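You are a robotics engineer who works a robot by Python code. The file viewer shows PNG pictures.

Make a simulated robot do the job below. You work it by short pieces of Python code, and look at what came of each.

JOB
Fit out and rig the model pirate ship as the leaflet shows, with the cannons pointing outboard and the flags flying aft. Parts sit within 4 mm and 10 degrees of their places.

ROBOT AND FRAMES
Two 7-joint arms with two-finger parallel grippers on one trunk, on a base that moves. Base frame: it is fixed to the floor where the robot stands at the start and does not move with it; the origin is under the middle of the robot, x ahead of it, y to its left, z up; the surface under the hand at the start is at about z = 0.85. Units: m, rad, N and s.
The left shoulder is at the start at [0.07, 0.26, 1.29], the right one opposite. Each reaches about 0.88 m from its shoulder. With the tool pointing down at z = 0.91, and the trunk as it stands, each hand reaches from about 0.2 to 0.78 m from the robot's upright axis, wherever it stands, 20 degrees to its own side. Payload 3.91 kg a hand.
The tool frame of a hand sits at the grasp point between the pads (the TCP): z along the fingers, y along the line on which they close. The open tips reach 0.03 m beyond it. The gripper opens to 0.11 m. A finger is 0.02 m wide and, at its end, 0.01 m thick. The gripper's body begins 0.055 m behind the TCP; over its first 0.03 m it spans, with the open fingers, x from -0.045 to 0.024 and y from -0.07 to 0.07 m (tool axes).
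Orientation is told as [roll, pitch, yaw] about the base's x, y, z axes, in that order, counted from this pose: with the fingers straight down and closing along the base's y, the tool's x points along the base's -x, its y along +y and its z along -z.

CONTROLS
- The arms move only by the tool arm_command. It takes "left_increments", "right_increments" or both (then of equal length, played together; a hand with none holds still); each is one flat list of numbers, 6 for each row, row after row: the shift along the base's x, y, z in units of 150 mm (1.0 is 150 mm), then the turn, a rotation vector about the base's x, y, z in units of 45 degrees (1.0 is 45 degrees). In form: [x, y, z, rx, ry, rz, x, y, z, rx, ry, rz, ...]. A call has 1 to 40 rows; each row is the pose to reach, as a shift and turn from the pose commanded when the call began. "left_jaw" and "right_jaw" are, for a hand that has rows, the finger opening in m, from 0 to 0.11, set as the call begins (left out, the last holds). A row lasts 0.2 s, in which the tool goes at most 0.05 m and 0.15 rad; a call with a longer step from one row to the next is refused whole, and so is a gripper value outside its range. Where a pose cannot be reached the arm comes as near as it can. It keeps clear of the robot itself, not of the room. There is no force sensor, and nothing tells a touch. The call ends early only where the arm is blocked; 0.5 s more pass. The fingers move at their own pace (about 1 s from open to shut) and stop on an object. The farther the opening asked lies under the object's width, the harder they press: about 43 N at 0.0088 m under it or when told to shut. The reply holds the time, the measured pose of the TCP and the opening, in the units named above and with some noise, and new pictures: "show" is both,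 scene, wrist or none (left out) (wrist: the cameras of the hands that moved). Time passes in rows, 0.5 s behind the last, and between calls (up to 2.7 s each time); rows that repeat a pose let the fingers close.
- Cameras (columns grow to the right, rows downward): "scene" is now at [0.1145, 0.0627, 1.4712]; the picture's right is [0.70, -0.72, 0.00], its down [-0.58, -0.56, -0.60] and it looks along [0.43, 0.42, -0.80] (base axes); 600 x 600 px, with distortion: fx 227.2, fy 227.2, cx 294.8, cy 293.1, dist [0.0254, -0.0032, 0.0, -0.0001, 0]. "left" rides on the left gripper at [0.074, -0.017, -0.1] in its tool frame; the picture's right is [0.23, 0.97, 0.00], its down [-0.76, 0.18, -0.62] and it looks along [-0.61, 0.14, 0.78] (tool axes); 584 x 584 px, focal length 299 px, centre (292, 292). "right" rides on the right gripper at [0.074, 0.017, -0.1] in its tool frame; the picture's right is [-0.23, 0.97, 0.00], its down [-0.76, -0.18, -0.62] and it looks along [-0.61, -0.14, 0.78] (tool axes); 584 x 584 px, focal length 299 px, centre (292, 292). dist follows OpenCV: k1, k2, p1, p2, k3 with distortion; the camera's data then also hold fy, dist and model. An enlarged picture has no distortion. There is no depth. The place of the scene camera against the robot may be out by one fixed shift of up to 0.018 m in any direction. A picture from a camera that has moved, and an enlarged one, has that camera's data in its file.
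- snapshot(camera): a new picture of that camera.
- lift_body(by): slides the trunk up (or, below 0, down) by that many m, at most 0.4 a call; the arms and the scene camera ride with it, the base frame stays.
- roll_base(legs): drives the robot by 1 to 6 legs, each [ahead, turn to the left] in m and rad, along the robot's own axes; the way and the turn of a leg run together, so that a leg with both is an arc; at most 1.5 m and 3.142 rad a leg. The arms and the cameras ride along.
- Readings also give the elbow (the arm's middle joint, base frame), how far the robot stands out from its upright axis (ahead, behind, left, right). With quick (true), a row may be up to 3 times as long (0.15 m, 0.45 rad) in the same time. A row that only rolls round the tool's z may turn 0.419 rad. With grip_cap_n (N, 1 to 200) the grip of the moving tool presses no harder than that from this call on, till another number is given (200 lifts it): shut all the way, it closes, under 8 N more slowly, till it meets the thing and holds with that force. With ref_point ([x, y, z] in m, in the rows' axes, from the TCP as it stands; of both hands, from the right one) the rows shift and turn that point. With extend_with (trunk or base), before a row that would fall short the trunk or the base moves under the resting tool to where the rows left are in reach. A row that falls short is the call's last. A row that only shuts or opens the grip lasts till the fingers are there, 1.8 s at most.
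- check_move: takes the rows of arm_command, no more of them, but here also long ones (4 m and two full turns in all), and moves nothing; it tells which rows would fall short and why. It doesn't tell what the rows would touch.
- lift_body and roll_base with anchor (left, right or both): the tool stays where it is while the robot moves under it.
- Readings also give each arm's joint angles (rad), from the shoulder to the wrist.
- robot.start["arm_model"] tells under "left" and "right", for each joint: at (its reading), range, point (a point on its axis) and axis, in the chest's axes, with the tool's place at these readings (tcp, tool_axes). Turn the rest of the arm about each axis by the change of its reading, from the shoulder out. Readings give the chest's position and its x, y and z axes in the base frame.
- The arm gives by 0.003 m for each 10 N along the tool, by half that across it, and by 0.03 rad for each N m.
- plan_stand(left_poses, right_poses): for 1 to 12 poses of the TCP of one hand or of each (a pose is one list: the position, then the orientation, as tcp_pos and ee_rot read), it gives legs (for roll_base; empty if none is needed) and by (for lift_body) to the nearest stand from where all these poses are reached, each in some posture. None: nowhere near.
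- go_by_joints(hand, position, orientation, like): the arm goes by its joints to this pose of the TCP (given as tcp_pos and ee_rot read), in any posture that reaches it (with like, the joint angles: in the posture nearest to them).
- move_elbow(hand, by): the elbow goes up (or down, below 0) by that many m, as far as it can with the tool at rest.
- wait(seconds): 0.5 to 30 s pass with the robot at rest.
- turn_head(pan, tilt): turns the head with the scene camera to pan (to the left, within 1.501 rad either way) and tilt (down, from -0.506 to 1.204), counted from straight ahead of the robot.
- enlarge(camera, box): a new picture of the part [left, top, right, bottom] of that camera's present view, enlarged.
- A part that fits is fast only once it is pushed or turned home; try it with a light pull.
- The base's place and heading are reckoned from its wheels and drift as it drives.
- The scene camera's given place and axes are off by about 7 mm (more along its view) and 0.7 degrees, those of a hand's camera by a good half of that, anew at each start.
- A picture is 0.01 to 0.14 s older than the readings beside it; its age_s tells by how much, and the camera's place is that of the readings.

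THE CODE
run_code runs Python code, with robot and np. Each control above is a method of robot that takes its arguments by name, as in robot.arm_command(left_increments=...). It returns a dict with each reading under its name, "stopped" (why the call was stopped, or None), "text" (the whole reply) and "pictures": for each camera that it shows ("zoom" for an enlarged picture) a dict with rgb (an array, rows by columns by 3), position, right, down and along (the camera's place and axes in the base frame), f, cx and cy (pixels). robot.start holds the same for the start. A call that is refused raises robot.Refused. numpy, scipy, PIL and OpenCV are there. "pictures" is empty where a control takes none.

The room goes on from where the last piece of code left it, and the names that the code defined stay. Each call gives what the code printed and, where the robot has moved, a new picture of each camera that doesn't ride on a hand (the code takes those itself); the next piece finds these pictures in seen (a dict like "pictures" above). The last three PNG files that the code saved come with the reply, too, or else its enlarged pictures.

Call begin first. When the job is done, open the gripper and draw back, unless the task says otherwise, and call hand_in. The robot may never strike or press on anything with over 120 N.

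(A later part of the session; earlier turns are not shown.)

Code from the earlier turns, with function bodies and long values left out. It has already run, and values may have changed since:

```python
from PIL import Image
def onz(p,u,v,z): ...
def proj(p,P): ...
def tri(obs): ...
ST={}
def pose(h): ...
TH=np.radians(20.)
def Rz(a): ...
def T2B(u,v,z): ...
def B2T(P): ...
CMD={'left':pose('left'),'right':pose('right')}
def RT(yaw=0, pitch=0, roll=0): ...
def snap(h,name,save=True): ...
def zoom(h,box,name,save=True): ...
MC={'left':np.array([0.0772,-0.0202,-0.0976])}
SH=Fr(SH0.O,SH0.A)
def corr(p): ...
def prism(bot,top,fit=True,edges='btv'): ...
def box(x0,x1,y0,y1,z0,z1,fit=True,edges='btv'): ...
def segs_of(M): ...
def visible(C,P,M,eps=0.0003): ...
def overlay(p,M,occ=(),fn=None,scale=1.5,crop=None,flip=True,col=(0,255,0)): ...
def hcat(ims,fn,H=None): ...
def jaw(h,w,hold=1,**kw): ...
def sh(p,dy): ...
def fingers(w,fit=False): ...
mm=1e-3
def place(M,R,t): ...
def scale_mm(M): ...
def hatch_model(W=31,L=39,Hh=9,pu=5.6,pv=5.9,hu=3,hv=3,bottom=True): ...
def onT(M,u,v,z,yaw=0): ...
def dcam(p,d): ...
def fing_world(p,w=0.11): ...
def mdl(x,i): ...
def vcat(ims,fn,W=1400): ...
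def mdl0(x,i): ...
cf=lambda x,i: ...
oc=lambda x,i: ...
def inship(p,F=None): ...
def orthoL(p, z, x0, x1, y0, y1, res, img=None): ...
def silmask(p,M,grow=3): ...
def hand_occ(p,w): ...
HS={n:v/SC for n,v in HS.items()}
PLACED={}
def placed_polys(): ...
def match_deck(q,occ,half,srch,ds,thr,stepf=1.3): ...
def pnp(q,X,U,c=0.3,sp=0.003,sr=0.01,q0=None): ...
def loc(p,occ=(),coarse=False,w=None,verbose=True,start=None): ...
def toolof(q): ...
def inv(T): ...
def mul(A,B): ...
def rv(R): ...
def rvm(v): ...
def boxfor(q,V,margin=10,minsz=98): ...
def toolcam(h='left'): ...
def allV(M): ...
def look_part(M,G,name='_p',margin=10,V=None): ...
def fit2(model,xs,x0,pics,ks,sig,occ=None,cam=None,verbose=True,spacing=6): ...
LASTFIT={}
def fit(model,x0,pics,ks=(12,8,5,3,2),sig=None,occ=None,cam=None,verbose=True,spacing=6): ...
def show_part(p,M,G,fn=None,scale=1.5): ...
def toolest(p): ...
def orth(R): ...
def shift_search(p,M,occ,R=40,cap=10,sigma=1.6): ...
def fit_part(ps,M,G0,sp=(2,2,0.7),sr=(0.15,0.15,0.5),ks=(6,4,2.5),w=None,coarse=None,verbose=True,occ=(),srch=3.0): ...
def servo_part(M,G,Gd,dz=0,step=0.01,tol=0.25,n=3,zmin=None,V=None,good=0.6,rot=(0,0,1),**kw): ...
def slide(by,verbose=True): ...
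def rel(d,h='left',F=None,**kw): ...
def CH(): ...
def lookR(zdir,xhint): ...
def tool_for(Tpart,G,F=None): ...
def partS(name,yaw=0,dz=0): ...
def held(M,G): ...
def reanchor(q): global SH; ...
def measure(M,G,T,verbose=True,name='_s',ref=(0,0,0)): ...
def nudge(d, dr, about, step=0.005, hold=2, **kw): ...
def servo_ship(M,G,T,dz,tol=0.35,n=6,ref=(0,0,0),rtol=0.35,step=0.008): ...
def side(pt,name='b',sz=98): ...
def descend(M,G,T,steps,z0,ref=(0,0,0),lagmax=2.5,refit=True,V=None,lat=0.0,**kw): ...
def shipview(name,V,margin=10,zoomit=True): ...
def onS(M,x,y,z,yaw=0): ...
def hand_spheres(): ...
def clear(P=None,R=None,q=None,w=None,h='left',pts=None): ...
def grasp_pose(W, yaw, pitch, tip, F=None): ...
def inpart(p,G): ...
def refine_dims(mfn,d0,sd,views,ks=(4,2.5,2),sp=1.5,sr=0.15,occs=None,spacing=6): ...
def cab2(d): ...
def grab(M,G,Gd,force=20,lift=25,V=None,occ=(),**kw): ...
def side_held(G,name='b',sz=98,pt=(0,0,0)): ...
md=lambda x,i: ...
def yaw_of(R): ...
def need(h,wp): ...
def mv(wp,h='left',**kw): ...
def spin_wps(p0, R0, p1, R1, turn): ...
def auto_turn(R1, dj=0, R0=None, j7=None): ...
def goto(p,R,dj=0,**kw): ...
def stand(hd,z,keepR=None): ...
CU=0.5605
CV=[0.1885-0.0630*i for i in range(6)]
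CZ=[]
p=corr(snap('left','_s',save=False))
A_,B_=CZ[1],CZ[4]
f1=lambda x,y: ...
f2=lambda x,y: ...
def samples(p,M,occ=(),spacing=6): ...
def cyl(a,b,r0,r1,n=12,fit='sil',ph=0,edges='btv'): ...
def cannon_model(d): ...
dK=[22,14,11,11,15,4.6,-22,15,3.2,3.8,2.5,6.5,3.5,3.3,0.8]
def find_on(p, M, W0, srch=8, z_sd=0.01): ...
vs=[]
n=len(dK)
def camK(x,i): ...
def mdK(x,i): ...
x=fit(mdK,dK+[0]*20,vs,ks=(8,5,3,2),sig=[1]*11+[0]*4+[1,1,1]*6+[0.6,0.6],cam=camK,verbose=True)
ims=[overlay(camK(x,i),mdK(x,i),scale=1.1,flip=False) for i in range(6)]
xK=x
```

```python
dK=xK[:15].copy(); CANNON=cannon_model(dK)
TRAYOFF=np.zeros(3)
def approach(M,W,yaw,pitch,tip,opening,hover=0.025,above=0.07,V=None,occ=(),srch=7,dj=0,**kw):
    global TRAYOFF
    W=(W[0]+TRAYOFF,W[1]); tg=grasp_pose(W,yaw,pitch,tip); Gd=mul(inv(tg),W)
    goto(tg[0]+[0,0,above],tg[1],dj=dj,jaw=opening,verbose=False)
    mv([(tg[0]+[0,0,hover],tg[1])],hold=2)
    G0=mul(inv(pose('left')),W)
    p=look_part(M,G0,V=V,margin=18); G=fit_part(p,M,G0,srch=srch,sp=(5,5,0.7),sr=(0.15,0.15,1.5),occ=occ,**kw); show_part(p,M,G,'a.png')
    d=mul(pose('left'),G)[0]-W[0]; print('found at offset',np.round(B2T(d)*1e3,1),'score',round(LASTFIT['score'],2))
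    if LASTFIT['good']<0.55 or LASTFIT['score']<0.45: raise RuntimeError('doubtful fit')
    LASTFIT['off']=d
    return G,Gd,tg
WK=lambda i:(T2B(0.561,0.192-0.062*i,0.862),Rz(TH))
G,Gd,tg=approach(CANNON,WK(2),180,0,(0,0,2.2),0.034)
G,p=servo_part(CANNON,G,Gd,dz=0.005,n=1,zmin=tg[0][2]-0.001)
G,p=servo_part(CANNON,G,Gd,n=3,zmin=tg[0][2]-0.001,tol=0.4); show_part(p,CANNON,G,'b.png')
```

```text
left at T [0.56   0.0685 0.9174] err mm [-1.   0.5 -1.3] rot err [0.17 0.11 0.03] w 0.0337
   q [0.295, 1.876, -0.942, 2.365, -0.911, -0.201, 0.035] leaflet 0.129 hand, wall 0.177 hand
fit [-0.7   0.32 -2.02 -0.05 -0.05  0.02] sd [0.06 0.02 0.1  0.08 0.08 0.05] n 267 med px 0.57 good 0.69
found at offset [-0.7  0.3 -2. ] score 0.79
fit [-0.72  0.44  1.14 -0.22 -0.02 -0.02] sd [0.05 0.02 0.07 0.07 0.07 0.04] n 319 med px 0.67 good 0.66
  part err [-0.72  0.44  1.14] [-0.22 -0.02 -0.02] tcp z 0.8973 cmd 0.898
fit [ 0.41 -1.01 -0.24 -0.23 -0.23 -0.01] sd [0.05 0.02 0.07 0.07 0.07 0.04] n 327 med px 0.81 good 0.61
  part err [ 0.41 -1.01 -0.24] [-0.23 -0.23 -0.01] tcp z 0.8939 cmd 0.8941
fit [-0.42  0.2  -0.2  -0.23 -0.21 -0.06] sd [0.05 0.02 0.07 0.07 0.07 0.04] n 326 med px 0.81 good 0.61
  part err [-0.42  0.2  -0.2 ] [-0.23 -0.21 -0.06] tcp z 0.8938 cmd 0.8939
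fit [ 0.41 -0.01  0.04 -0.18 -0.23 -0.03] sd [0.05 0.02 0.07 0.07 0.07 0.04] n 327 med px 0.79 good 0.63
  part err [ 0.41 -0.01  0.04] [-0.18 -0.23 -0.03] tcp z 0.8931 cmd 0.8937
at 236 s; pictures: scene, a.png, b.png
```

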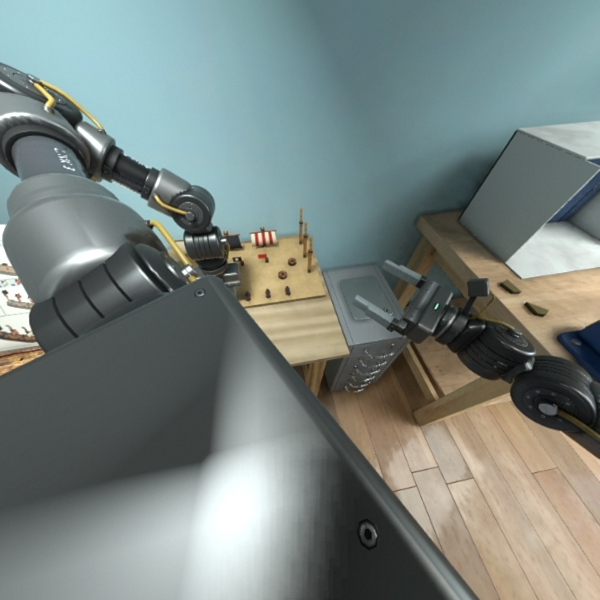

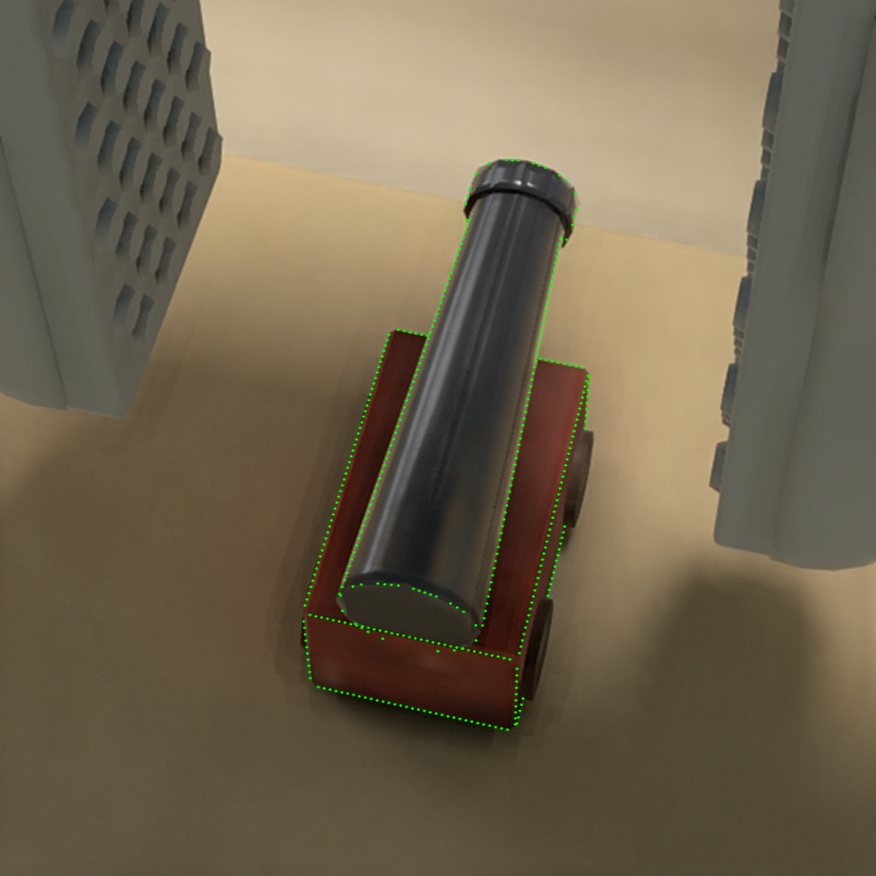

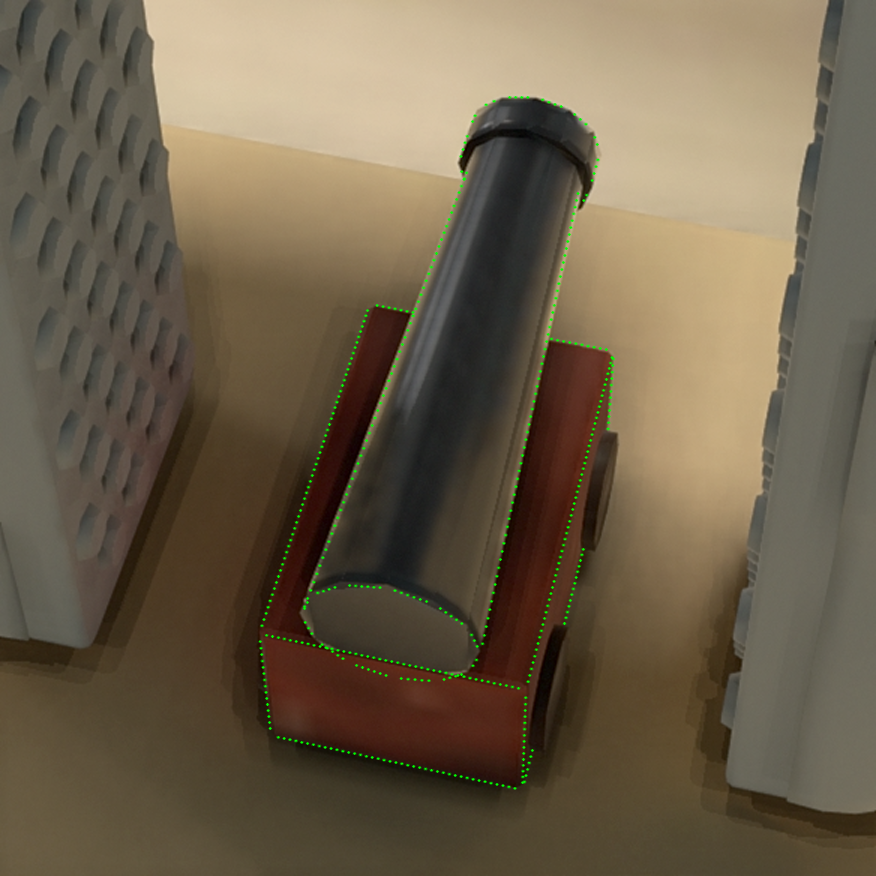

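```python
GK=grab(CANNON,G,Gd,20,srch=1.5)
rel((0,0,60),hold=1); p=corr(snap('left','_s',save=False)); pz=corr(zoom('left',boxfor(p,[WK(2)[0]]),'b'))
F=CH(); goto(F.w([0.37,0.42,1.19]),RT(-130),hold=2)
z=side_held(GK,'c')
```

```text
left at T [0.5602 0.0676 0.8927] err mm [-0.5  0.3 -1. ] rot err [ 0.23 -0.11  0.13] w 0.013
fit [ 1.04  0.19  2.48  0.3   0.13 -0.11] sd [0.08 0.04 0.16 0.14 0.09 0.06] n 187 med px 0.33 good 0.79
closed  [ 1.44 -0.18 29.17] [ 0.11 -0.09 -0.14]
left at T [0.5591 0.0674 0.9176] err mm [-1.6  0.1 -1.1] rot err [ 0.23 -0.11  0.13] w 0.013
fit [ 0.14  0.07  0.32 -0.05  0.15 -0.23] sd [0.07 0.04 0.14 0.14 0.09 0.05] n 196 med px 0.32 good 0.76
lifted  [ 1.58 -0.25 28.85] [ 0.06  0.05 -0.37]
left at T [0.5591 0.0701 0.9775] err mm [-1.6  2.8 -1.2] rot err [ 0.23 -0.11  0.13] w 0.013
left at T [ 0.5461 -0.1203  1.1896] err mm [-0.8  2.1 -0.4] rot err [0.04 0.04 0.05] w 0.013
   q [-0.164, 2.354, 0.326, 2.204, -1.11, 0.646, 1.361] leaflet 0.349 hand, wall 0.237 hand
at 245 s; pictures: scene, a.png, b.png, c.png
```

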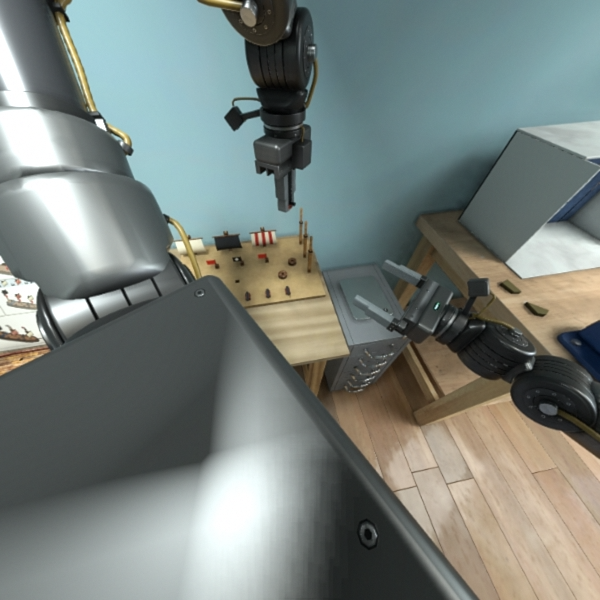

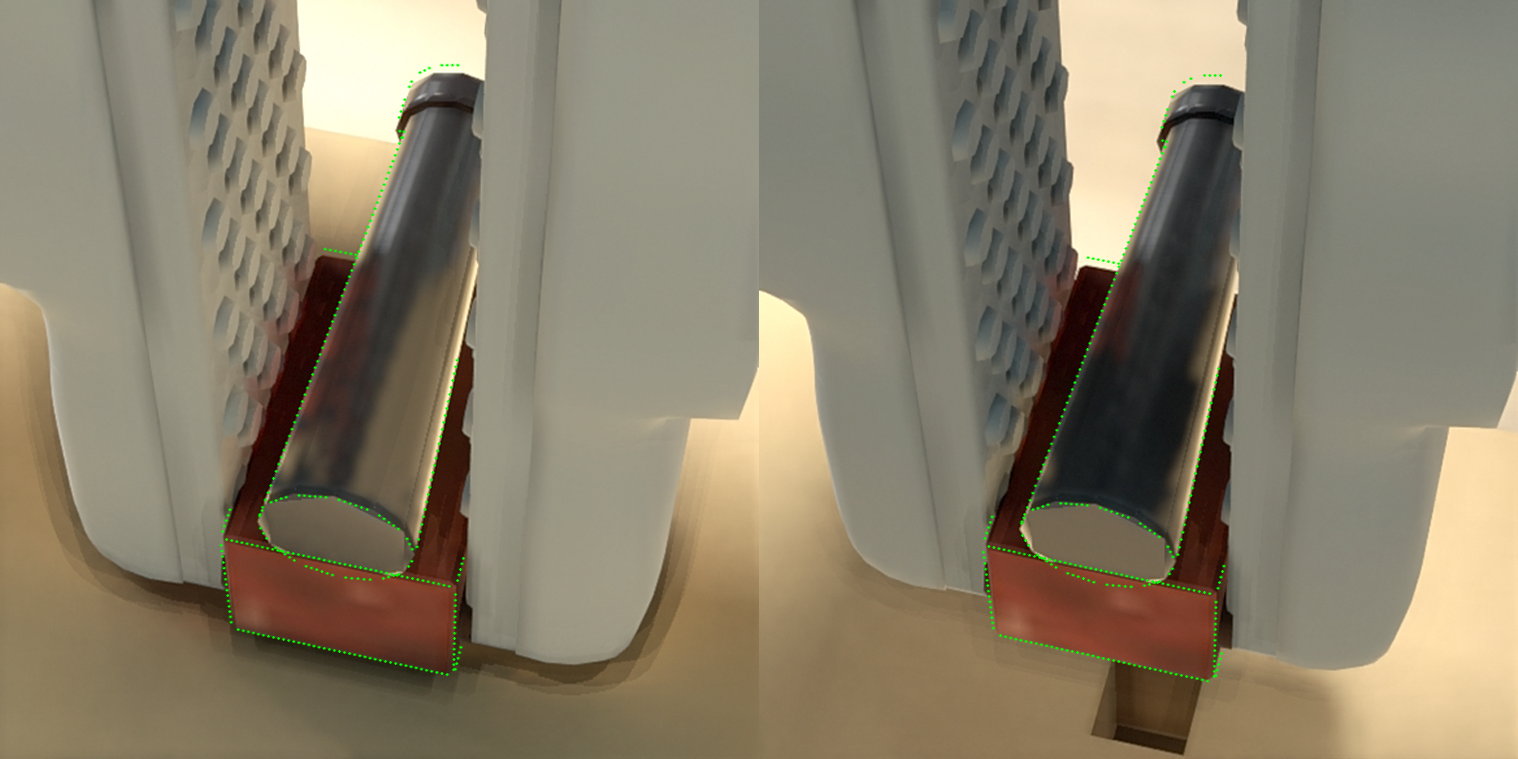

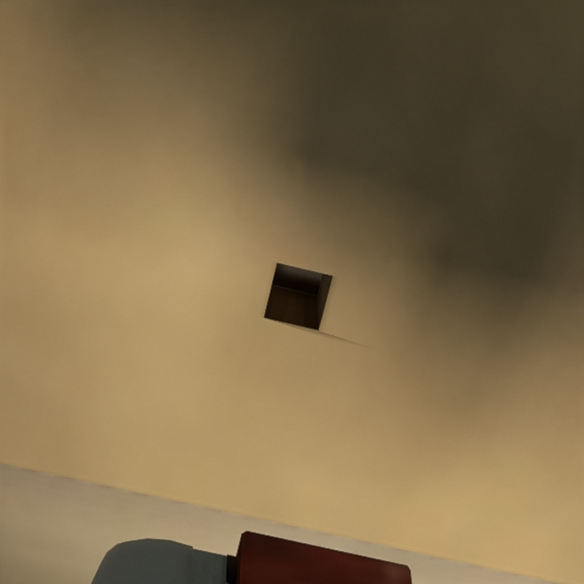

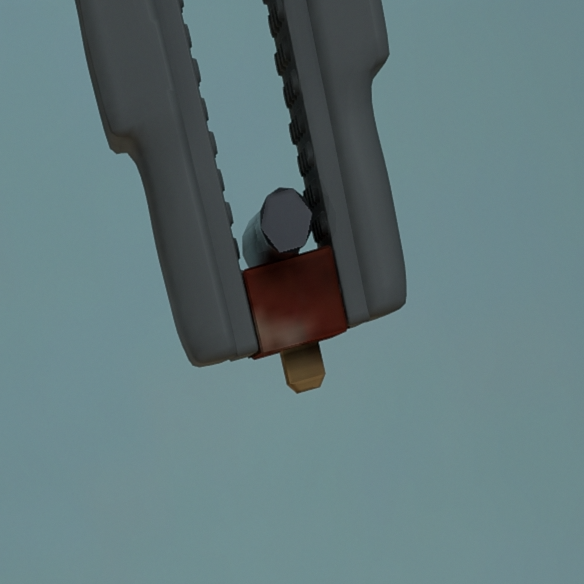

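```python
def setz(G,z):
    # slide the part along the camera ray until its origin has tool z = z
    C=MC['left']; d=G[0]-C; return (C+d*(z-C[2])/d[2],G[1])
goto(CMD['left'][0],RT(-180),hold=1)
p=look_part(CANNON,GK)
for zz in(29,30,31,32):
    Gt=fit_part(p,CANNON,setz(GK,zz*mm),sp=(1,1,0.01),sr=(0.5,0.5,0.5),srch=1,ks=(8,5,3),verbose=False); print(zz,np.round(Gt[0]*1e3,2),np.round(rv(Gd[1].T@Gt[1]),2),round(LASTFIT['score'],3),LASTFIT['med'],LASTFIT['good'])
GK=fit_part(p,CANNON,setz(GK,0.031),sp=(1,1,0.01),sr=(0.5,0.5,0.5),srch=1,ks=(8,5,3)); show_part(p,CANNON,GK,'a.png')
print([B2T(onz(pz,*u,0.862)) for u in((276,263),(333,275),(319,330),(264,317))])
stand(-0.1,1.34)
T=partS('s3')
goto(*tool_for(partS('s3',0,0.14),GK),dj=-0.6,verbose=False); mv([tool_for(partS('s3',0,0.04),GK)],hold=2)
p=snap('left','b'); q=loc(p,held(CANNON,GK),coarse=True); reanchor(q)
```

```text
left at T [ 0.5456 -0.1227  1.1884] err mm [-1.3 -0.3 -1.6] rot err [0.06 0.   0.09] w 0.013
   q [-0.159, 2.375, 0.304, 2.206, -1.075, 0.651, 0.499] leaflet 0.365 hand, wall 0.191 hand
29 [ 1.44 -0.35 29.  ] [ 0.65  0.27 -0.42] 0.818 0.340363752044881 0.7659574468085106
30 [ 0.99 -0.15 30.  ] [ 0.62 -0.28 -0.17] 0.86 0.45159216362750176 0.7789473684210526
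31 [ 0.51  0.08 31.  ] [ 0.41 -0.59  0.02] 0.826 0.7084715519158864 0.7225130890052356
32 [-0.01  0.33 32.  ] [ 0.08 -0.65  0.22] 0.826 1.137235742969123 0.45989304812834225
fit [ 0.22  0.01  0.    0.35 -0.64  0.39] sd [0.02 0.02 0.01 0.12 0.06 0.04] n 191 med px 0.71 good 0.72
[array([0.5639, 0.0706, 0.862 ]), array([0.5641, 0.0636, 0.862 ]), array([0.5571, 0.0635, 0.862 ]), array([0.5571, 0.0705, 0.862 ])]
chest [0.0018, -0.0, 1.3411] None
base [0.0027, 0.0015, -0.093] None left T [0.512  0.2199 1.2914]
left at T [0.3711 0.5436 0.9545] err mm [ 1.   1.2 -2.8] rot err [0.18 0.05 0.07] w 0.013
   q [0.754, 1.958, -1.784, 1.943, -0.564, -0.028, -1.194] leaflet 0.113 hand, wall 0.365 hand
coarse 266 / 266
loc n 411 / 415 med 0.058 d mm [ 1.49 -3.39 -0.41] d deg [ 0.04 -0.05 -0.32] sd [0.04 0.02 0.02]
ship moved by [-2.1  2.6  0.4] 0.32
at 257 s; pictures: scene, a.png, b.png
```

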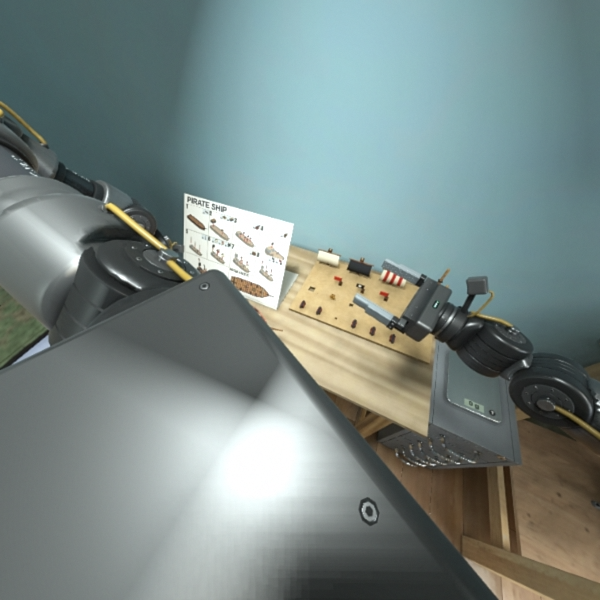

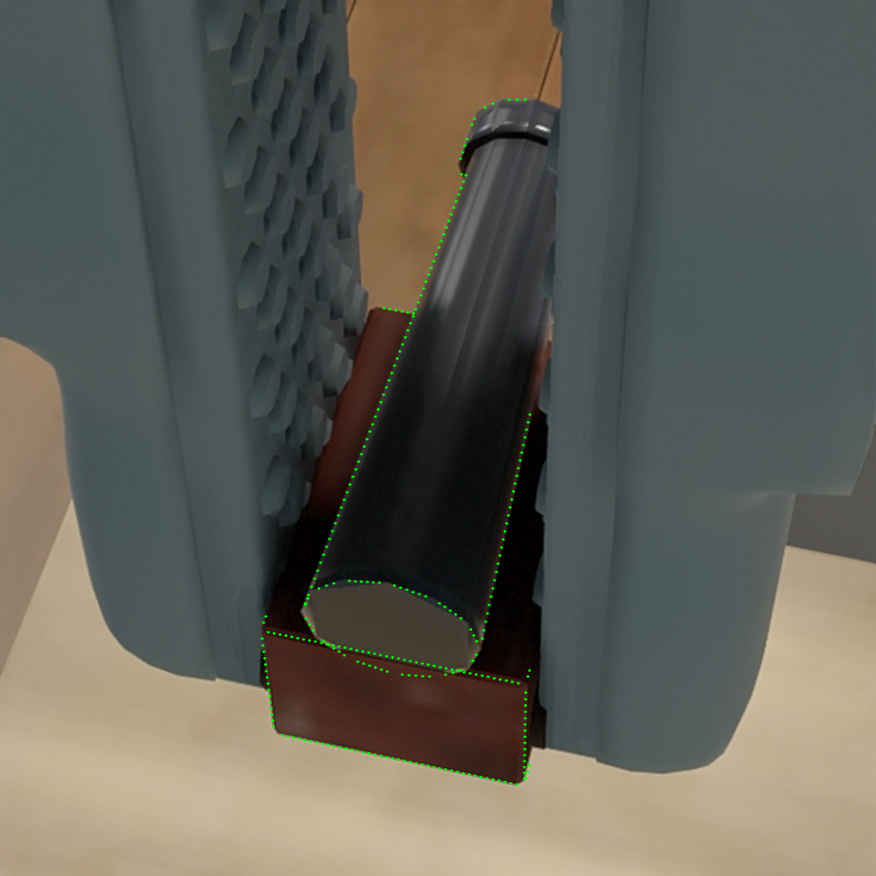

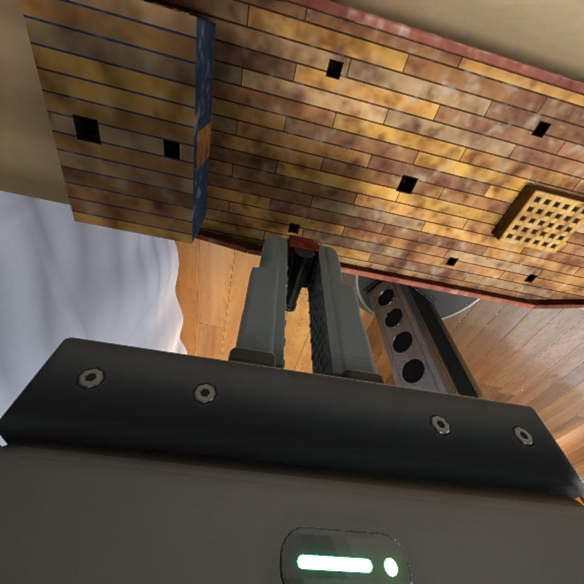

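```python
def descend(M,G,T,steps,z0,ref=(0,0,0),lagmax=2.5,refit=True,V=None,lat=0.0,occ=(),**kw):
    zc=z0; out=None
    for s in steps:
        d=np.array([0,0,-s],float)
        if out is not None and lat: d[:2]=-lat*np.clip(out[0][:2],-1,1)*(np.abs(out[0][:2])>0.35)
        r=nudge(d,[0,0,0],G[0],step=0.002); zc-=s; sl=''
        if refit:
            p=look_part(M,G,V=V); G2=fit_part(p,M,G,sr=(0.5,0.5,0.5),sp=(0.02,0.02,1),verbose=False,srch=1.5,occ=occ,**kw)
            sl=np.r_[G[1].T@(G2[0]-G[0])*1e3,rv(G[1].T@G2[1])]; sl=f'slip {np.round(sl[2:],1)} {LASTFIT["good"]:.2f}'
        e,er,q=measure(M,G,T,verbose=False,ref=ref); out=(e,er,q)
        print(f'  cmd z {zc:.1f} pos',np.round(e,2),'rot',np.round(er,2),'lag',round(e[2]-zc,2),'n',q['n'],'w',ST['left_gripper_width'],sl)
        if r.get('bad') or e[2]-zc>lagmax: print('  blocked'); break
    return G,zc,out
p=look_part(CANNON,GK); GK=fit_part(p,CANNON,(setz(GK,0.0306)[0],Gd[1]),sp=(1,1,0.01),sr=(0.05,0.1,0.05),srch=1,ks=(8,5,3)); print(GK[0])
e,er,q=servo_ship(CANNON,GK,T,11,tol=0.3)
side(HS['s3'],'b')
if np.abs(e[:2]).max()<0.5: GK,zc,out=descend(CANNON,GK,T,[3,2,2,2,2,2],11+e[2],lat=0.7)
side(HS['s3'],'c');
```

```text
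fit [-0.05 -0.06  0.    0.04 -0.18  0.03] sd [0.02 0.01 0.01 0.05 0.06 0.03] n 201 med px 0.76 good 0.58
[0.0007 0.0001 0.0306]
  pos err [ 4.98 -1.09 27.82] rot [-0.15  0.42 -0.24] n 411 sd [0.04 0.02 0.02] d [-0.  0.  0.] w 0.013
  pos err [-1.96  0.14  0.35] rot [-0.49 -0.16 -0.23] n 359 sd [0.03 0.02 0.02] d [1.7 2.2 0.7] w 0.013
  pos err [0.74 0.02 1.33] rot [-0.03  0.06  0.25] n 365 sd [0.03 0.02 0.02] d [ 0.4  0.6 -1. ] w 0.013
  pos err [ 0.01  0.08 -0.29] rot [-0.03  0.08  0.26] n 360 sd [0.03 0.02 0.02] d [-0.3  0.   0.7] w 0.013
  cmd z 7.7 pos [0.05 0.38 8.39] rot [-0.02  0.09  0.27] lag 0.68 n 353 w 0.013 slip [-0.2  0.2 -0.5  0.1] 0.60
  cmd z 5.7 pos [ 0.03 -0.52  5.89] rot [-0.01  0.08  0.27] lag 0.18 n 353 w 0.013 slip [-0.2  0.2 -0.6  0.1] 0.63
  cmd z 3.7 pos [ 0.24 -0.08  4.53] rot [-0.04  0.1   0.26] lag 0.82 n 353 w 0.013 slip [-0.2  0.2 -0.6  0.1] 0.67
  cmd z 1.7 pos [ 0.13 -0.02  2.19] rot [-0.06  0.15  0.25] lag 0.48 n 336 w 0.013 slip [-0.1  0.1 -0.4  0.1] 0.68
  cmd z -0.3 pos [ 0.12 -0.03 -0.01] rot [-0.05  0.12  0.25] lag 0.28 n 333 w 0.013 slip [-0.1  0.2 -0.4  0.1] 0.70
  cmd z -2.3 pos [ 0.1   0.05 -0.07] rot [ 0.11 -0.01 -0.16] lag 2.22 n 337 w 0.013 slip [-0.1  0.2 -0.4  0.1] 0.70
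at 265 s; pictures: scene, b.png, c.png
```

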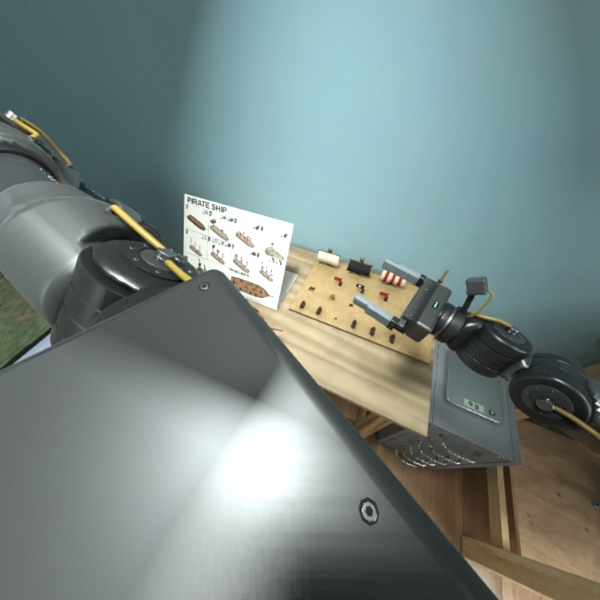

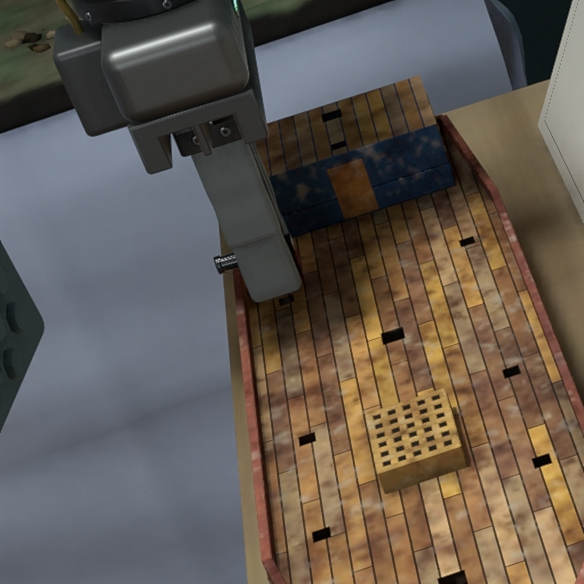

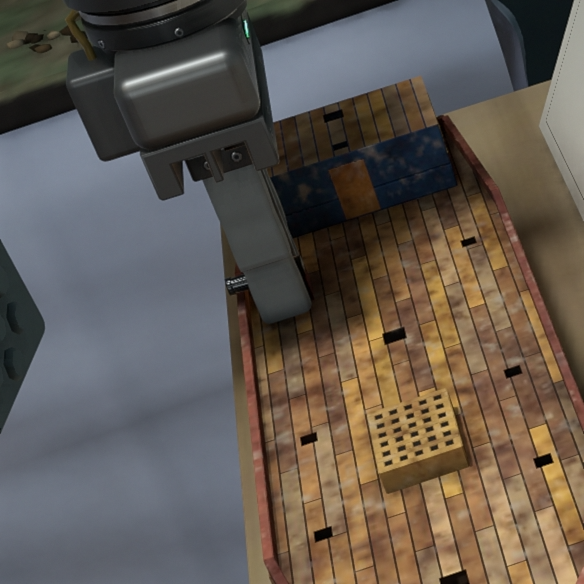

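```python
def release(G,zc,out,opening,up=30,press=2):
    if press: nudge([0,0,-press],[0,0,0],G[0]); zc-=press
    nudge([0,0,out[0][2]-zc-0.4],[0,0,0],G[0])
    jaw('left',opening,hold=4,verbose=False)
    rel((0,0,up),step=0.008,hold=2,verbose=False)
def check_placed(M,T,name,views=(),sig=(1,1,1,1,1,2),w=None,fn='a.png',Vs=None):
    Vv=allV(place(M,T[1],T[0])) if Vs is None else Vs; Z=[shipview(name+'0',Vv)]
    for i,(d,o) in enumerate(views):
        goto(SH.w(T[0]+np.array(d)*mm),SH.rot(*o),hold=2,verbose=False); Z.append(shipview(f'{name}{i+1}',Vv))
    w=ST['left_gripper_width']
    md=lambda x,i:place(M,rvm(x[3:6])@T[1],T[0]+np.array(x[:3])*mm)
    x=fit(md,[0]*6,Z,ks=(10,6,3,2),sig=sig,occ=lambda x,i:hand_occ(Z[i],w))
    hcat([overlay(z,md(x,0),hand_occ(z,w)) for z in Z],fn,min(900,1900//len(Z))); return x,Z
release(GK,zc,out,0.034)
PLACED['s3']=place(scale_mm([box(-23,12,-9,9,0,20)]),T[1],T[0])
x,Z=check_placed(CANNON,T,'k',[((15,0,75),(-100,0,0)),((0,0,75),(-230,0,0))])
x=fit(lambda x,i:place(cannon_model(x[3:]),Rz(np.radians(x[2])),T[0]+np.r_[x[:2],0]*mm),np.r_[x[0],x[1],x[5],dK],Z,ks=(4,3,2),sig=[1,1,1]+[1]*11+[0]*4)
```

```text
k0 n 371 sd [0.04 0.02 0.02]
k1 n 181 sd [0.09 0.05 0.06]
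k2 n 287 sd [0.09 0.05 0.02]
fit [ 0.32  0.19  0.12  0.03 -0.3  -0.17] sd [0.01 0.01 0.02 0.07 0.06 0.03] n 749 med px 0.67 good 0.72
fit [  0.22   0.18  -0.35  21.96  13.9   10.56  11.07  13.75   4.64 -21.49  14.6    3.33   3.81   2.72   6.5    3.5    3.3    0.8 ] sd [0.01 0.   0.03 0.02 0.01 0.02 0.02 0.03 0.01 0.03 0.03 0.01 0.02 0.08 0.   0.   0.   0.  ] n 743 med px 0.35 good 0.82
at 276 s; pictures: scene, a.png
```

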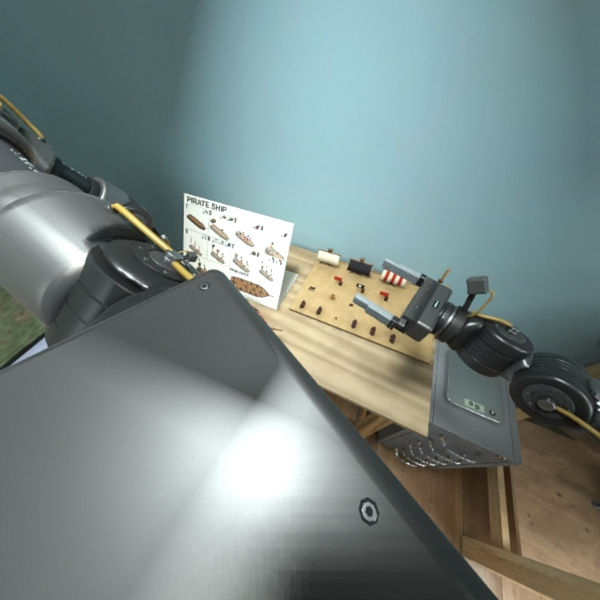

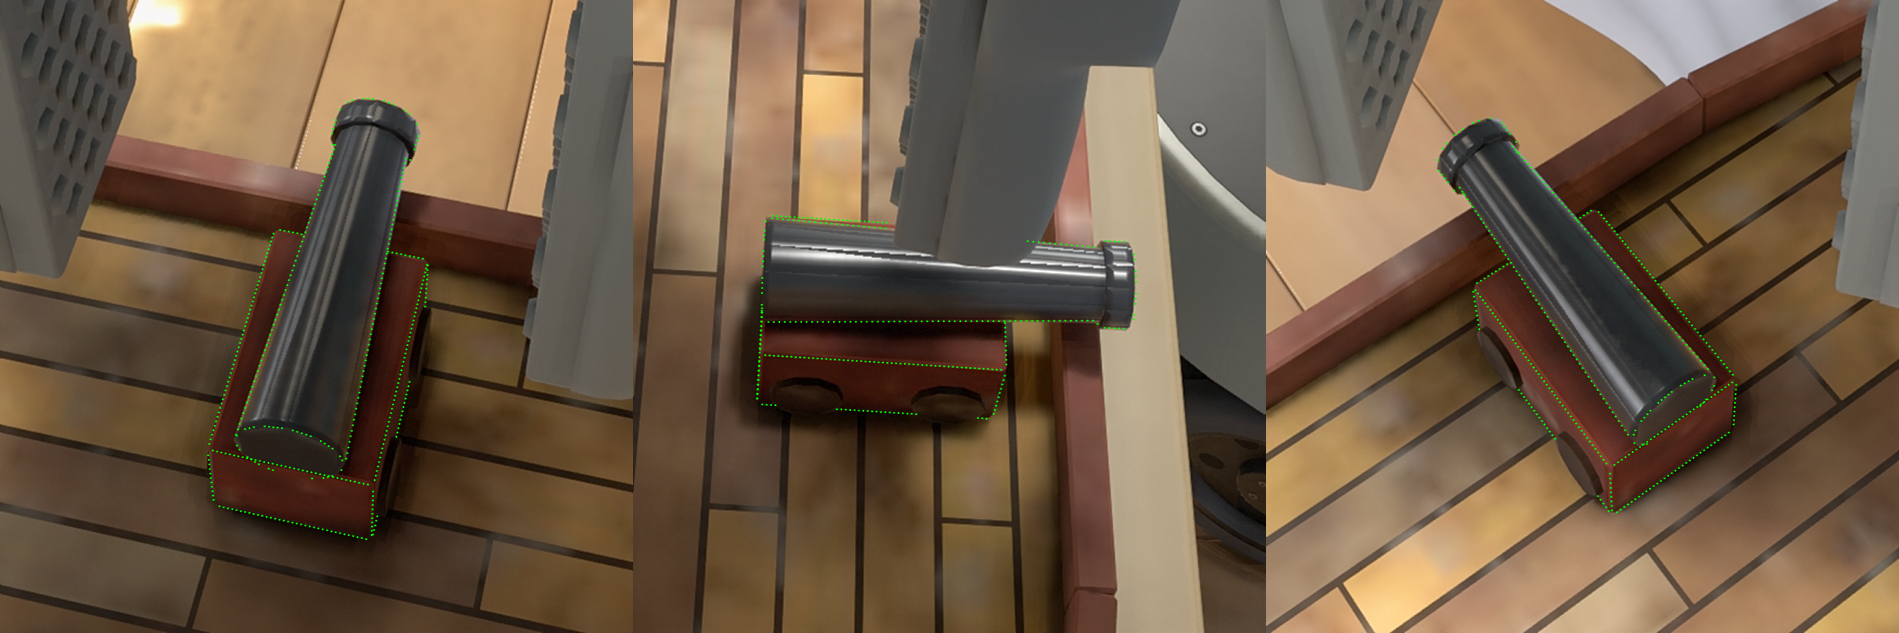

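```python
dK=x[3:].copy(); CANNON=cannon_model(dK)
def pick_cannon(i):
    global TRAYOFF
    G,Gd,tg=approach(CANNON,WK(i),180,0,(0,0,2.3),0.034,ks=(8,5,3))
    TRAYOFF=TRAYOFF+np.r_[LASTFIT['off'][:2],0]
    G=setz(G,mul(inv(pose('left')),WK(i))[0][2]*0.5+G[0][2]*0.5)
    kw=dict(sp=(2,2,0.02),ks=(8,5,3),good=0.4)
    G,p=servo_part(CANNON,G,Gd,dz=0.004,n=1,zmin=tg[0][2]-0.0007,**kw)
    G,p=servo_part(CANNON,G,Gd,n=3,zmin=tg[0][2]-0.0007,tol=0.45,**kw)
    zs=[pose('left')[0][2],toolest('_p')[0][2],CMD['left'][0][2]]
    jaw('left',0.0,hold=6,grip_cap_n=20,verbose=False); zs.append(pose('left')[0][2])
    rel((0,0,25),step=0.004,hold=2)
    zr=np.mean(zs)-0.8625; p=look_part(CANNON,G); G=(G[0],Gd[1])
    ys=[];sc=[]
    for dz in(-1.5,-0.75,0,0.75,1.5):
        Gt=fit_part(p,CANNON,setz(G,zr+dz*mm),sp=(1,1,0.01),sr=(0.05,0.1,0.05),srch=2,ks=(8,5,3),verbose=False); ys.append(Gt[0][1]*1e3); sc.append(round(LASTFIT['med'],2))
    k=np.polyfit([-1.5,-0.75,0,0.75,1.5],ys,1); zy=np.clip((0.05-k[1])/k[0],-2,2)
    z=zr+0.4*zy*mm; print('z read',round(zr*1e3,2),'centring',round(zy,2),'med',sc)
    G=fit_part(p,CANNON,setz(G,z),sp=(1,1,0.01),sr=(0.05,0.1,0.05),srch=2,ks=(8,5,3)); show_part(p,CANNON,G,'a.png'); print('G',G[0]*1e3,'w',ST['left_gripper_width'])
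    if not 0.011<ST['left_gripper_width']<0.016: raise RuntimeError('grip width')
    rel((0,0,70),verbose=False)
    return G
def leave_ship(z=1.2):
    P,R=CMD['left']; mv([(np.r_[P[:2],max(P[2],1.05)],R)],verbose=False); goto(T2B(0.48,0.35,z),R,verbose=False)
leave_ship(); stand(-0.72,1.24)
GK=pick_cannon(3)
```

```text
base [0.0038, 0.0008, -0.72] None left T [ 0.5522 -0.1211  1.2895]
chest [0.0003, 0.0006, 1.2437] None
left at T [0.5619 0.0042 0.9177] err mm [ 0.9 -1.8 -1.1] rot err [-0.23  0.29  0.03] w 0.0343
   q [-0.145, 1.695, -0.274, 2.334, -1.173, -0.19, 0.215] leaflet 0.106 elbow, wall 0.166 elbow
fit [-0.59  1.29  0.09  0.05  0.23  0.1 ] sd [0.06 0.02 0.1  0.08 0.08 0.05] n 270 med px 0.43 good 0.74
found at offset [-0.6  1.3  0.1] score 0.79
fit [-0.69 -0.36  0.02  0.13  0.02  0.08] sd [0.02 0.01 0.02 0.07 0.06 0.04] n 316 med px 0.47 good 0.77
  part err [-0.69 -0.36  0.02] [0.13 0.02 0.08] tcp z 0.8978 cmd 0.8989
fit [ 0.81 -0.52 -0.    0.14 -0.05  0.11] sd [0.02 0.01 0.02 0.06 0.06 0.03] n 322 med px 0.45 good 0.8
  part err [ 0.81 -0.52 -0.  ] [ 0.14 -0.05  0.11] tcp z 0.8935 cmd 0.895
fit [ 0.91  0.37  0.01  0.11 -0.02  0.08] sd [0.02 0.01 0.02 0.06 0.05 0.03] n 321 med px 0.4 good 0.75
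  part err [0.91 0.37 0.01] [ 0.11 -0.02  0.08] tcp z 0.8943 cmd 0.895
fit [-0.36  0.6   0.02  0.16  0.01  0.1 ] sd [0.02 0.01 0.02 0.07 0.05 0.03] n 321 med px 0.44 good 0.77
  part err [-0.36  0.6   0.02] [0.16 0.01 0.1 ] tcp z 0.893 cmd 0.895
left at T [0.5614 0.0077 0.918 ] err mm [ 0.6 -1.2 -2. ] rot err [-0.06  0.4   0.09] w 0.0134
z read 31.29 centring -0.22 med [0.6, 0.49, 0.28, 0.51, 0.69]
fit [-0.73 -0.78 -0.    0.   -0.12 -0.12] sd [0.02 0.01 0.01 0.05 0.05 0.03] n 171 med px 0.28 good 0.94
G [-0.7427  0.0898 31.1991] w 0.0134
at 300 s; pictures: scene, a.png
```

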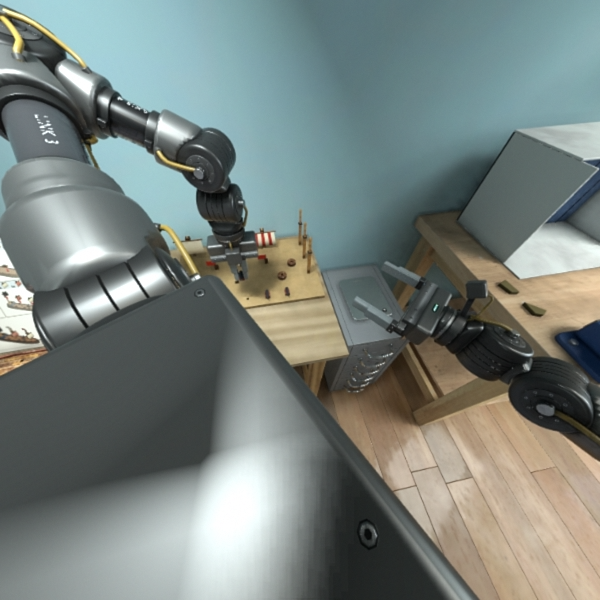

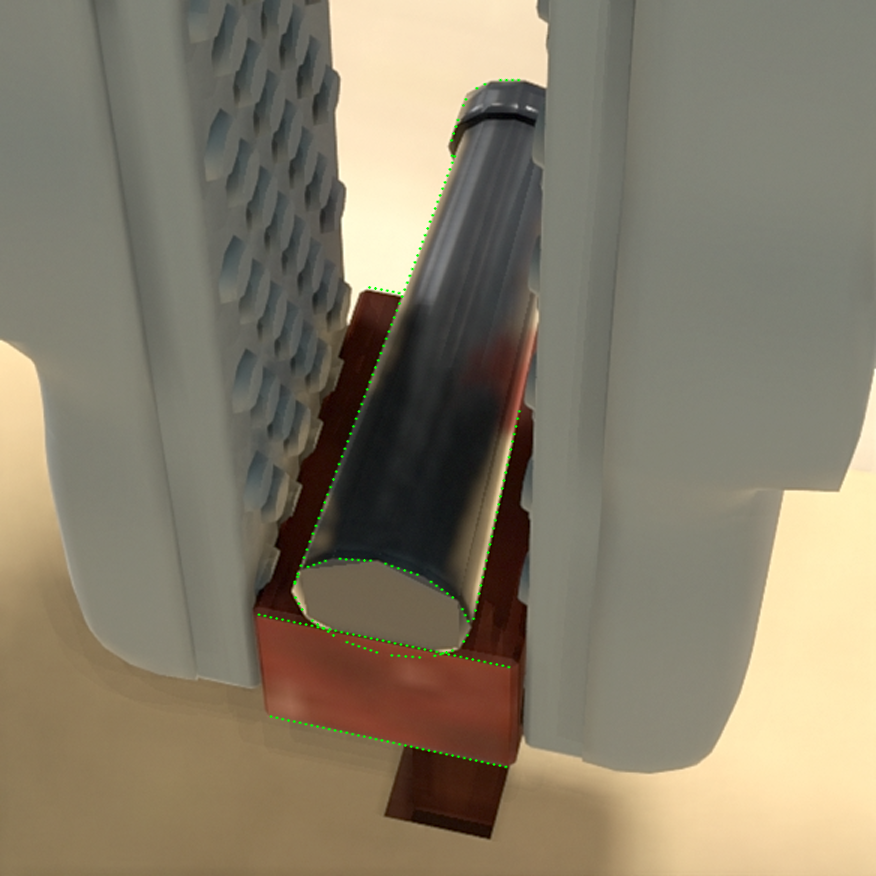

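```python
def place_cannon(name,G):
    yaw=0 if name[0]=='s' else 180; T=partS(name,yaw)
    stand(-0.1,1.34)
    goto(*tool_for(partS(name,yaw,0.14),G),dj=-0.6,verbose=False); mv([tool_for(partS(name,yaw,0.04),G)],hold=2)
    p=snap('left','_s',save=False); q=loc(p,held(CANNON,G),coarse=True); reanchor(q)
    p=look_part(CANNON,G); G=fit_part(p,CANNON,G,sp=(1,1,0.01),sr=(0.05,0.2,0.05),srch=1,ks=(8,5,3))
    e,er,q=servo_ship(CANNON,G,T,11,tol=0.33,n=7)
    if np.abs(e[:2]).max()>0.6: raise RuntimeError('not aligned')
    G,zc,out=descend(CANNON,G,T,[3,2,2,2,2,2],11+e[2],lat=0.7)
    if out[0][2]>1.0: side(HS[name],'b'); raise RuntimeError('not seated')
    release(G,zc,out,0.034)
    PLACED[name]=place(scale_mm([box(-23,12,-9,9,0,20)]),T[1],T[0])
    x,Z=check_placed(CANNON,T,'k'+name,sig=(1,1,0.3,0.5,0.5,2)); side(HS[name],'b')
place_cannon('s2',GK)
```

```text
chest [0.0017, 0.0002, 1.3397] None
base [0.0012, -0.0037, -0.07] None left T [0.5131 0.2324 1.2904]
left at T [0.3693 0.438  0.9585] err mm [-2.  -0.1  0.6] rot err [-0.17 -0.07  0.  ] w 0.0134
   q [0.564, 1.859, -1.501, 2.244, -0.665, -0.297, -0.881] leaflet 0.120 hand, wall 0.368 hand
coarse 304 / 304
loc n 490 / 504 med 0.066 d mm [ 2.32 -1.29  0.66] d deg [ 0.03  0.08 -0.13] sd [0.04 0.02 0.01]
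ship moved by [-2.7  0.3 -0.7] 0.13
fit [ 0.03  0.02 -0.    0.01  0.03 -0.05] sd [0.02 0.01 0.01 0.05 0.06 0.03] n 171 med px 0.25 good 0.89
  pos err [ 1.88 -0.9  29.52] rot [-0.03 -0.05 -0.19] n 492 sd [0.04 0.02 0.01] d [-0. -0.  0.] w 0.0134
  pos err [-0.18  0.64 -0.44] rot [-0.05 -0.03 -0.18] n 391 sd [0.03 0.01 0.01] d [-1.   1.1  0.9] w 0.0134
  pos err [-0.22  0.68 -0.67] rot [-0.05 -0.03 -0.18] n 389 sd [0.03 0.01 0.01] d [-1.1  1.   1. ] w 0.0134
  pos err [ 0.41 -0.09 -0.91] rot [-0.06 -0.    0.33] n 393 sd [0.03 0.01 0.01] d [-0.4  2.  -0.6] w 0.0134
  pos err [-0.32 -0.47 -0.12] rot [-0.08  0.   -0.2 ] n 392 sd [0.03 0.01 0.01] d [-1.2  0.6  0.1] w 0.0134
  pos err [-0.18 -0.18  0.62] rot [-0.09  0.02  0.34] n 396 sd [0.03 0.01 0.01] d [-0.4  0.6  0.4] w 0.0134
  cmd z 8.6 pos [-0.71  0.67  8.46] rot [-0.08  0.02  0.3 ] lag -0.16 n 387 w 0.0134 slip [-0.1  0.1 -0.  -0. ] 0.94
  cmd z 6.6 pos [-0.08  0.04  6.51] rot [-0.09  0.02  0.31] lag -0.11 n 383 w 0.0134 slip [-0.1  0.1 -0.   0. ] 0.92
  cmd z 4.6 pos [ 0.29 -0.55  4.7 ] rot [-0.04  0.03  0.31] lag 0.07 n 378 w 0.0134 slip [-0.1  0.  -0.  -0. ] 0.93
  cmd z 2.6 pos [ 0.11 -0.3   2.27] rot [-0.09  0.08  0.3 ] lag -0.36 n 363 w 0.0134 slip [-0.1  0.   0.  -0. ] 0.95
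  cmd z 0.6 pos [ 0.11 -0.14  1.1 ] rot [-0.09  0.06  0.3 ] lag 0.48 n 361 w 0.0134 slip [-0.1  0.   0.  -0. ] 0.97
  cmd z -1.4 pos [ 0.09 -0.05  0.02] rot [-0.06  0.06  0.32] lag 1.39 n 357 w 0.0134 slip [-0.1  0.   0.   0. ] 0.96
ks20 n 438 sd [0.04 0.01 0.01]
fit [0.13 0.05 0.03 0.13 0.37 0.41] sd [0.05 0.02 0.1  0.09 0.08 0.04] n 286 med px 0.28 good 0.73
at 325 s; pictures: scene, a.png, b.png
```

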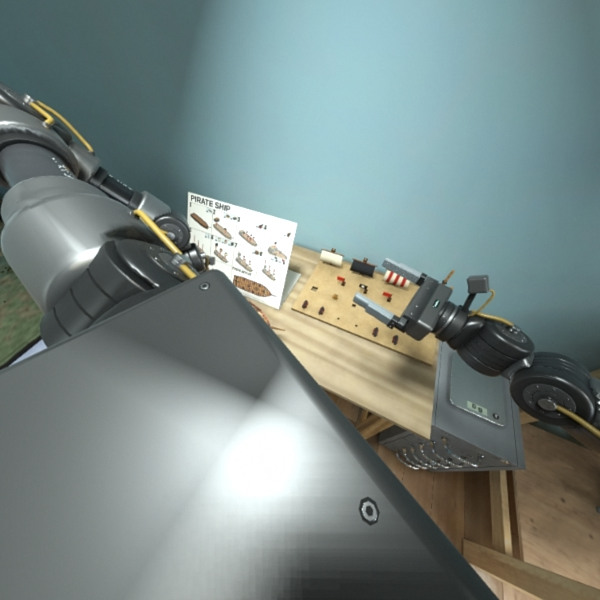

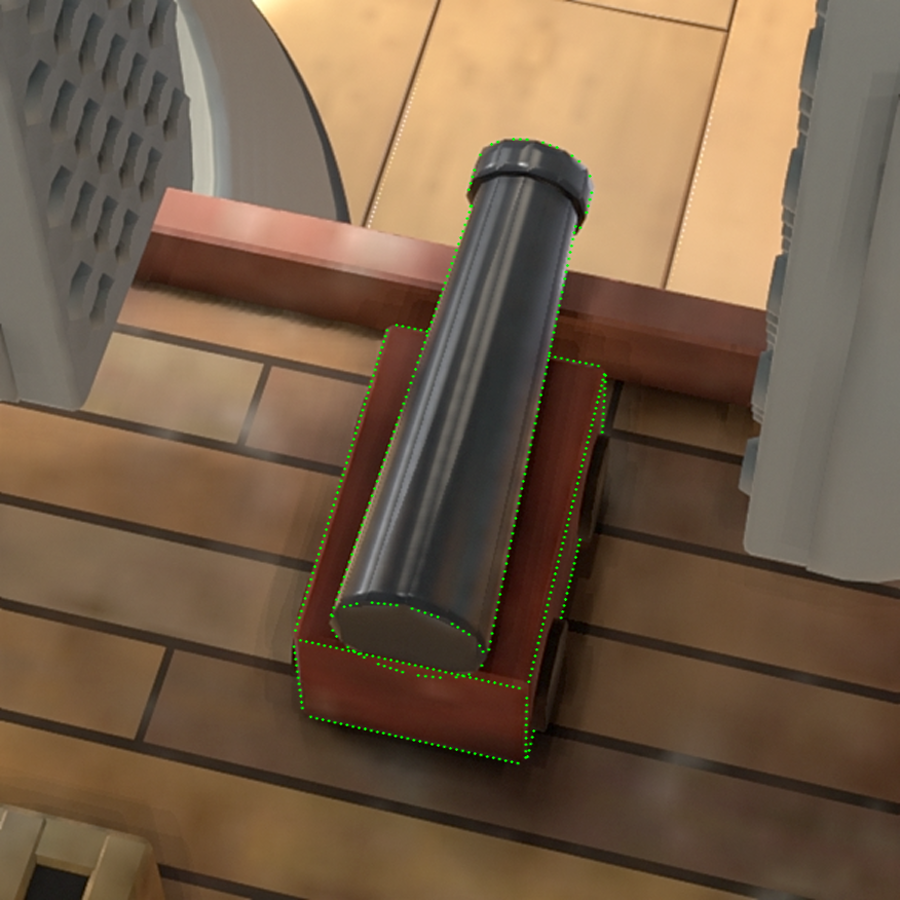

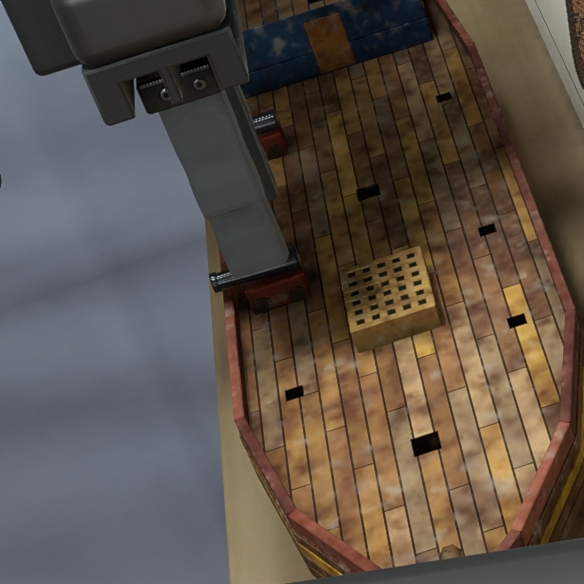

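```python
def leave_ship(z=1.2):
    P,R=CMD['left']; mv([(np.r_[P[:2],max(P[2],0.99)],R)],verbose=False); goto(T2B(0.48,0.35,z),R,verbose=False)
leave_ship(); stand(-0.72,1.24)
GK=pick_cannon(4)
```

```text
base [0.001, -0.0008, -0.732] None left T [ 0.544  -0.1292  1.2907]
chest [0.0009, 0.0004, 1.2387] None
left at T [ 0.5611 -0.0541  0.9183] err mm [ 0.7  0.6 -0.5] rot err [ 0.06 -0.   -0.08] w 0.034
   q [-0.71, 1.965, 0.129, 2.293, -0.906, -0.15, 0.353] leaflet 0.197 elbow, wall 0.148 elbow
fit [-0.55  1.03 -0.8   0.07  0.17  0.22] sd [0.05 0.02 0.1  0.08 0.07 0.05] n 267 med px 0.4 good 0.76
found at offset [-0.5  1.  -0.8] score 0.79
fit [ 0.37  0.09  0.01 -0.12  0.14 -0.16] sd [0.02 0.01 0.02 0.07 0.06 0.04] n 316 med px 0.49 good 0.74
  part err [0.37 0.09 0.01] [-0.12  0.14 -0.16] tcp z 0.8976 cmd 0.8979
fit [ 0.27  0.15  0.02 -0.12  0.09 -0.14] sd [0.02 0.01 0.02 0.07 0.05 0.04] n 320 med px 0.5 good 0.69
  part err [0.27 0.15 0.02] [-0.12  0.09 -0.14] tcp z 0.8939 cmd 0.8939
left at T [ 0.5599 -0.0538  0.9195] err mm [0.1 0.4 0.6] rot err [ 0.17  0.23 -0.17] w 0.0133
z read 31.56 centring -0.33 med [0.57, 0.45, 0.37, 0.59, 0.75]
fit [-0.15 -0.29  0.    0.03 -0.03 -0.07] sd [0.01 0.01 0.01 0.04 0.05 0.03] n 195 med px 0.34 good 0.91
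G [ 0.3333  0.0893 31.4289] w 0.0133
at 345 s; pictures: scene, a.png
```

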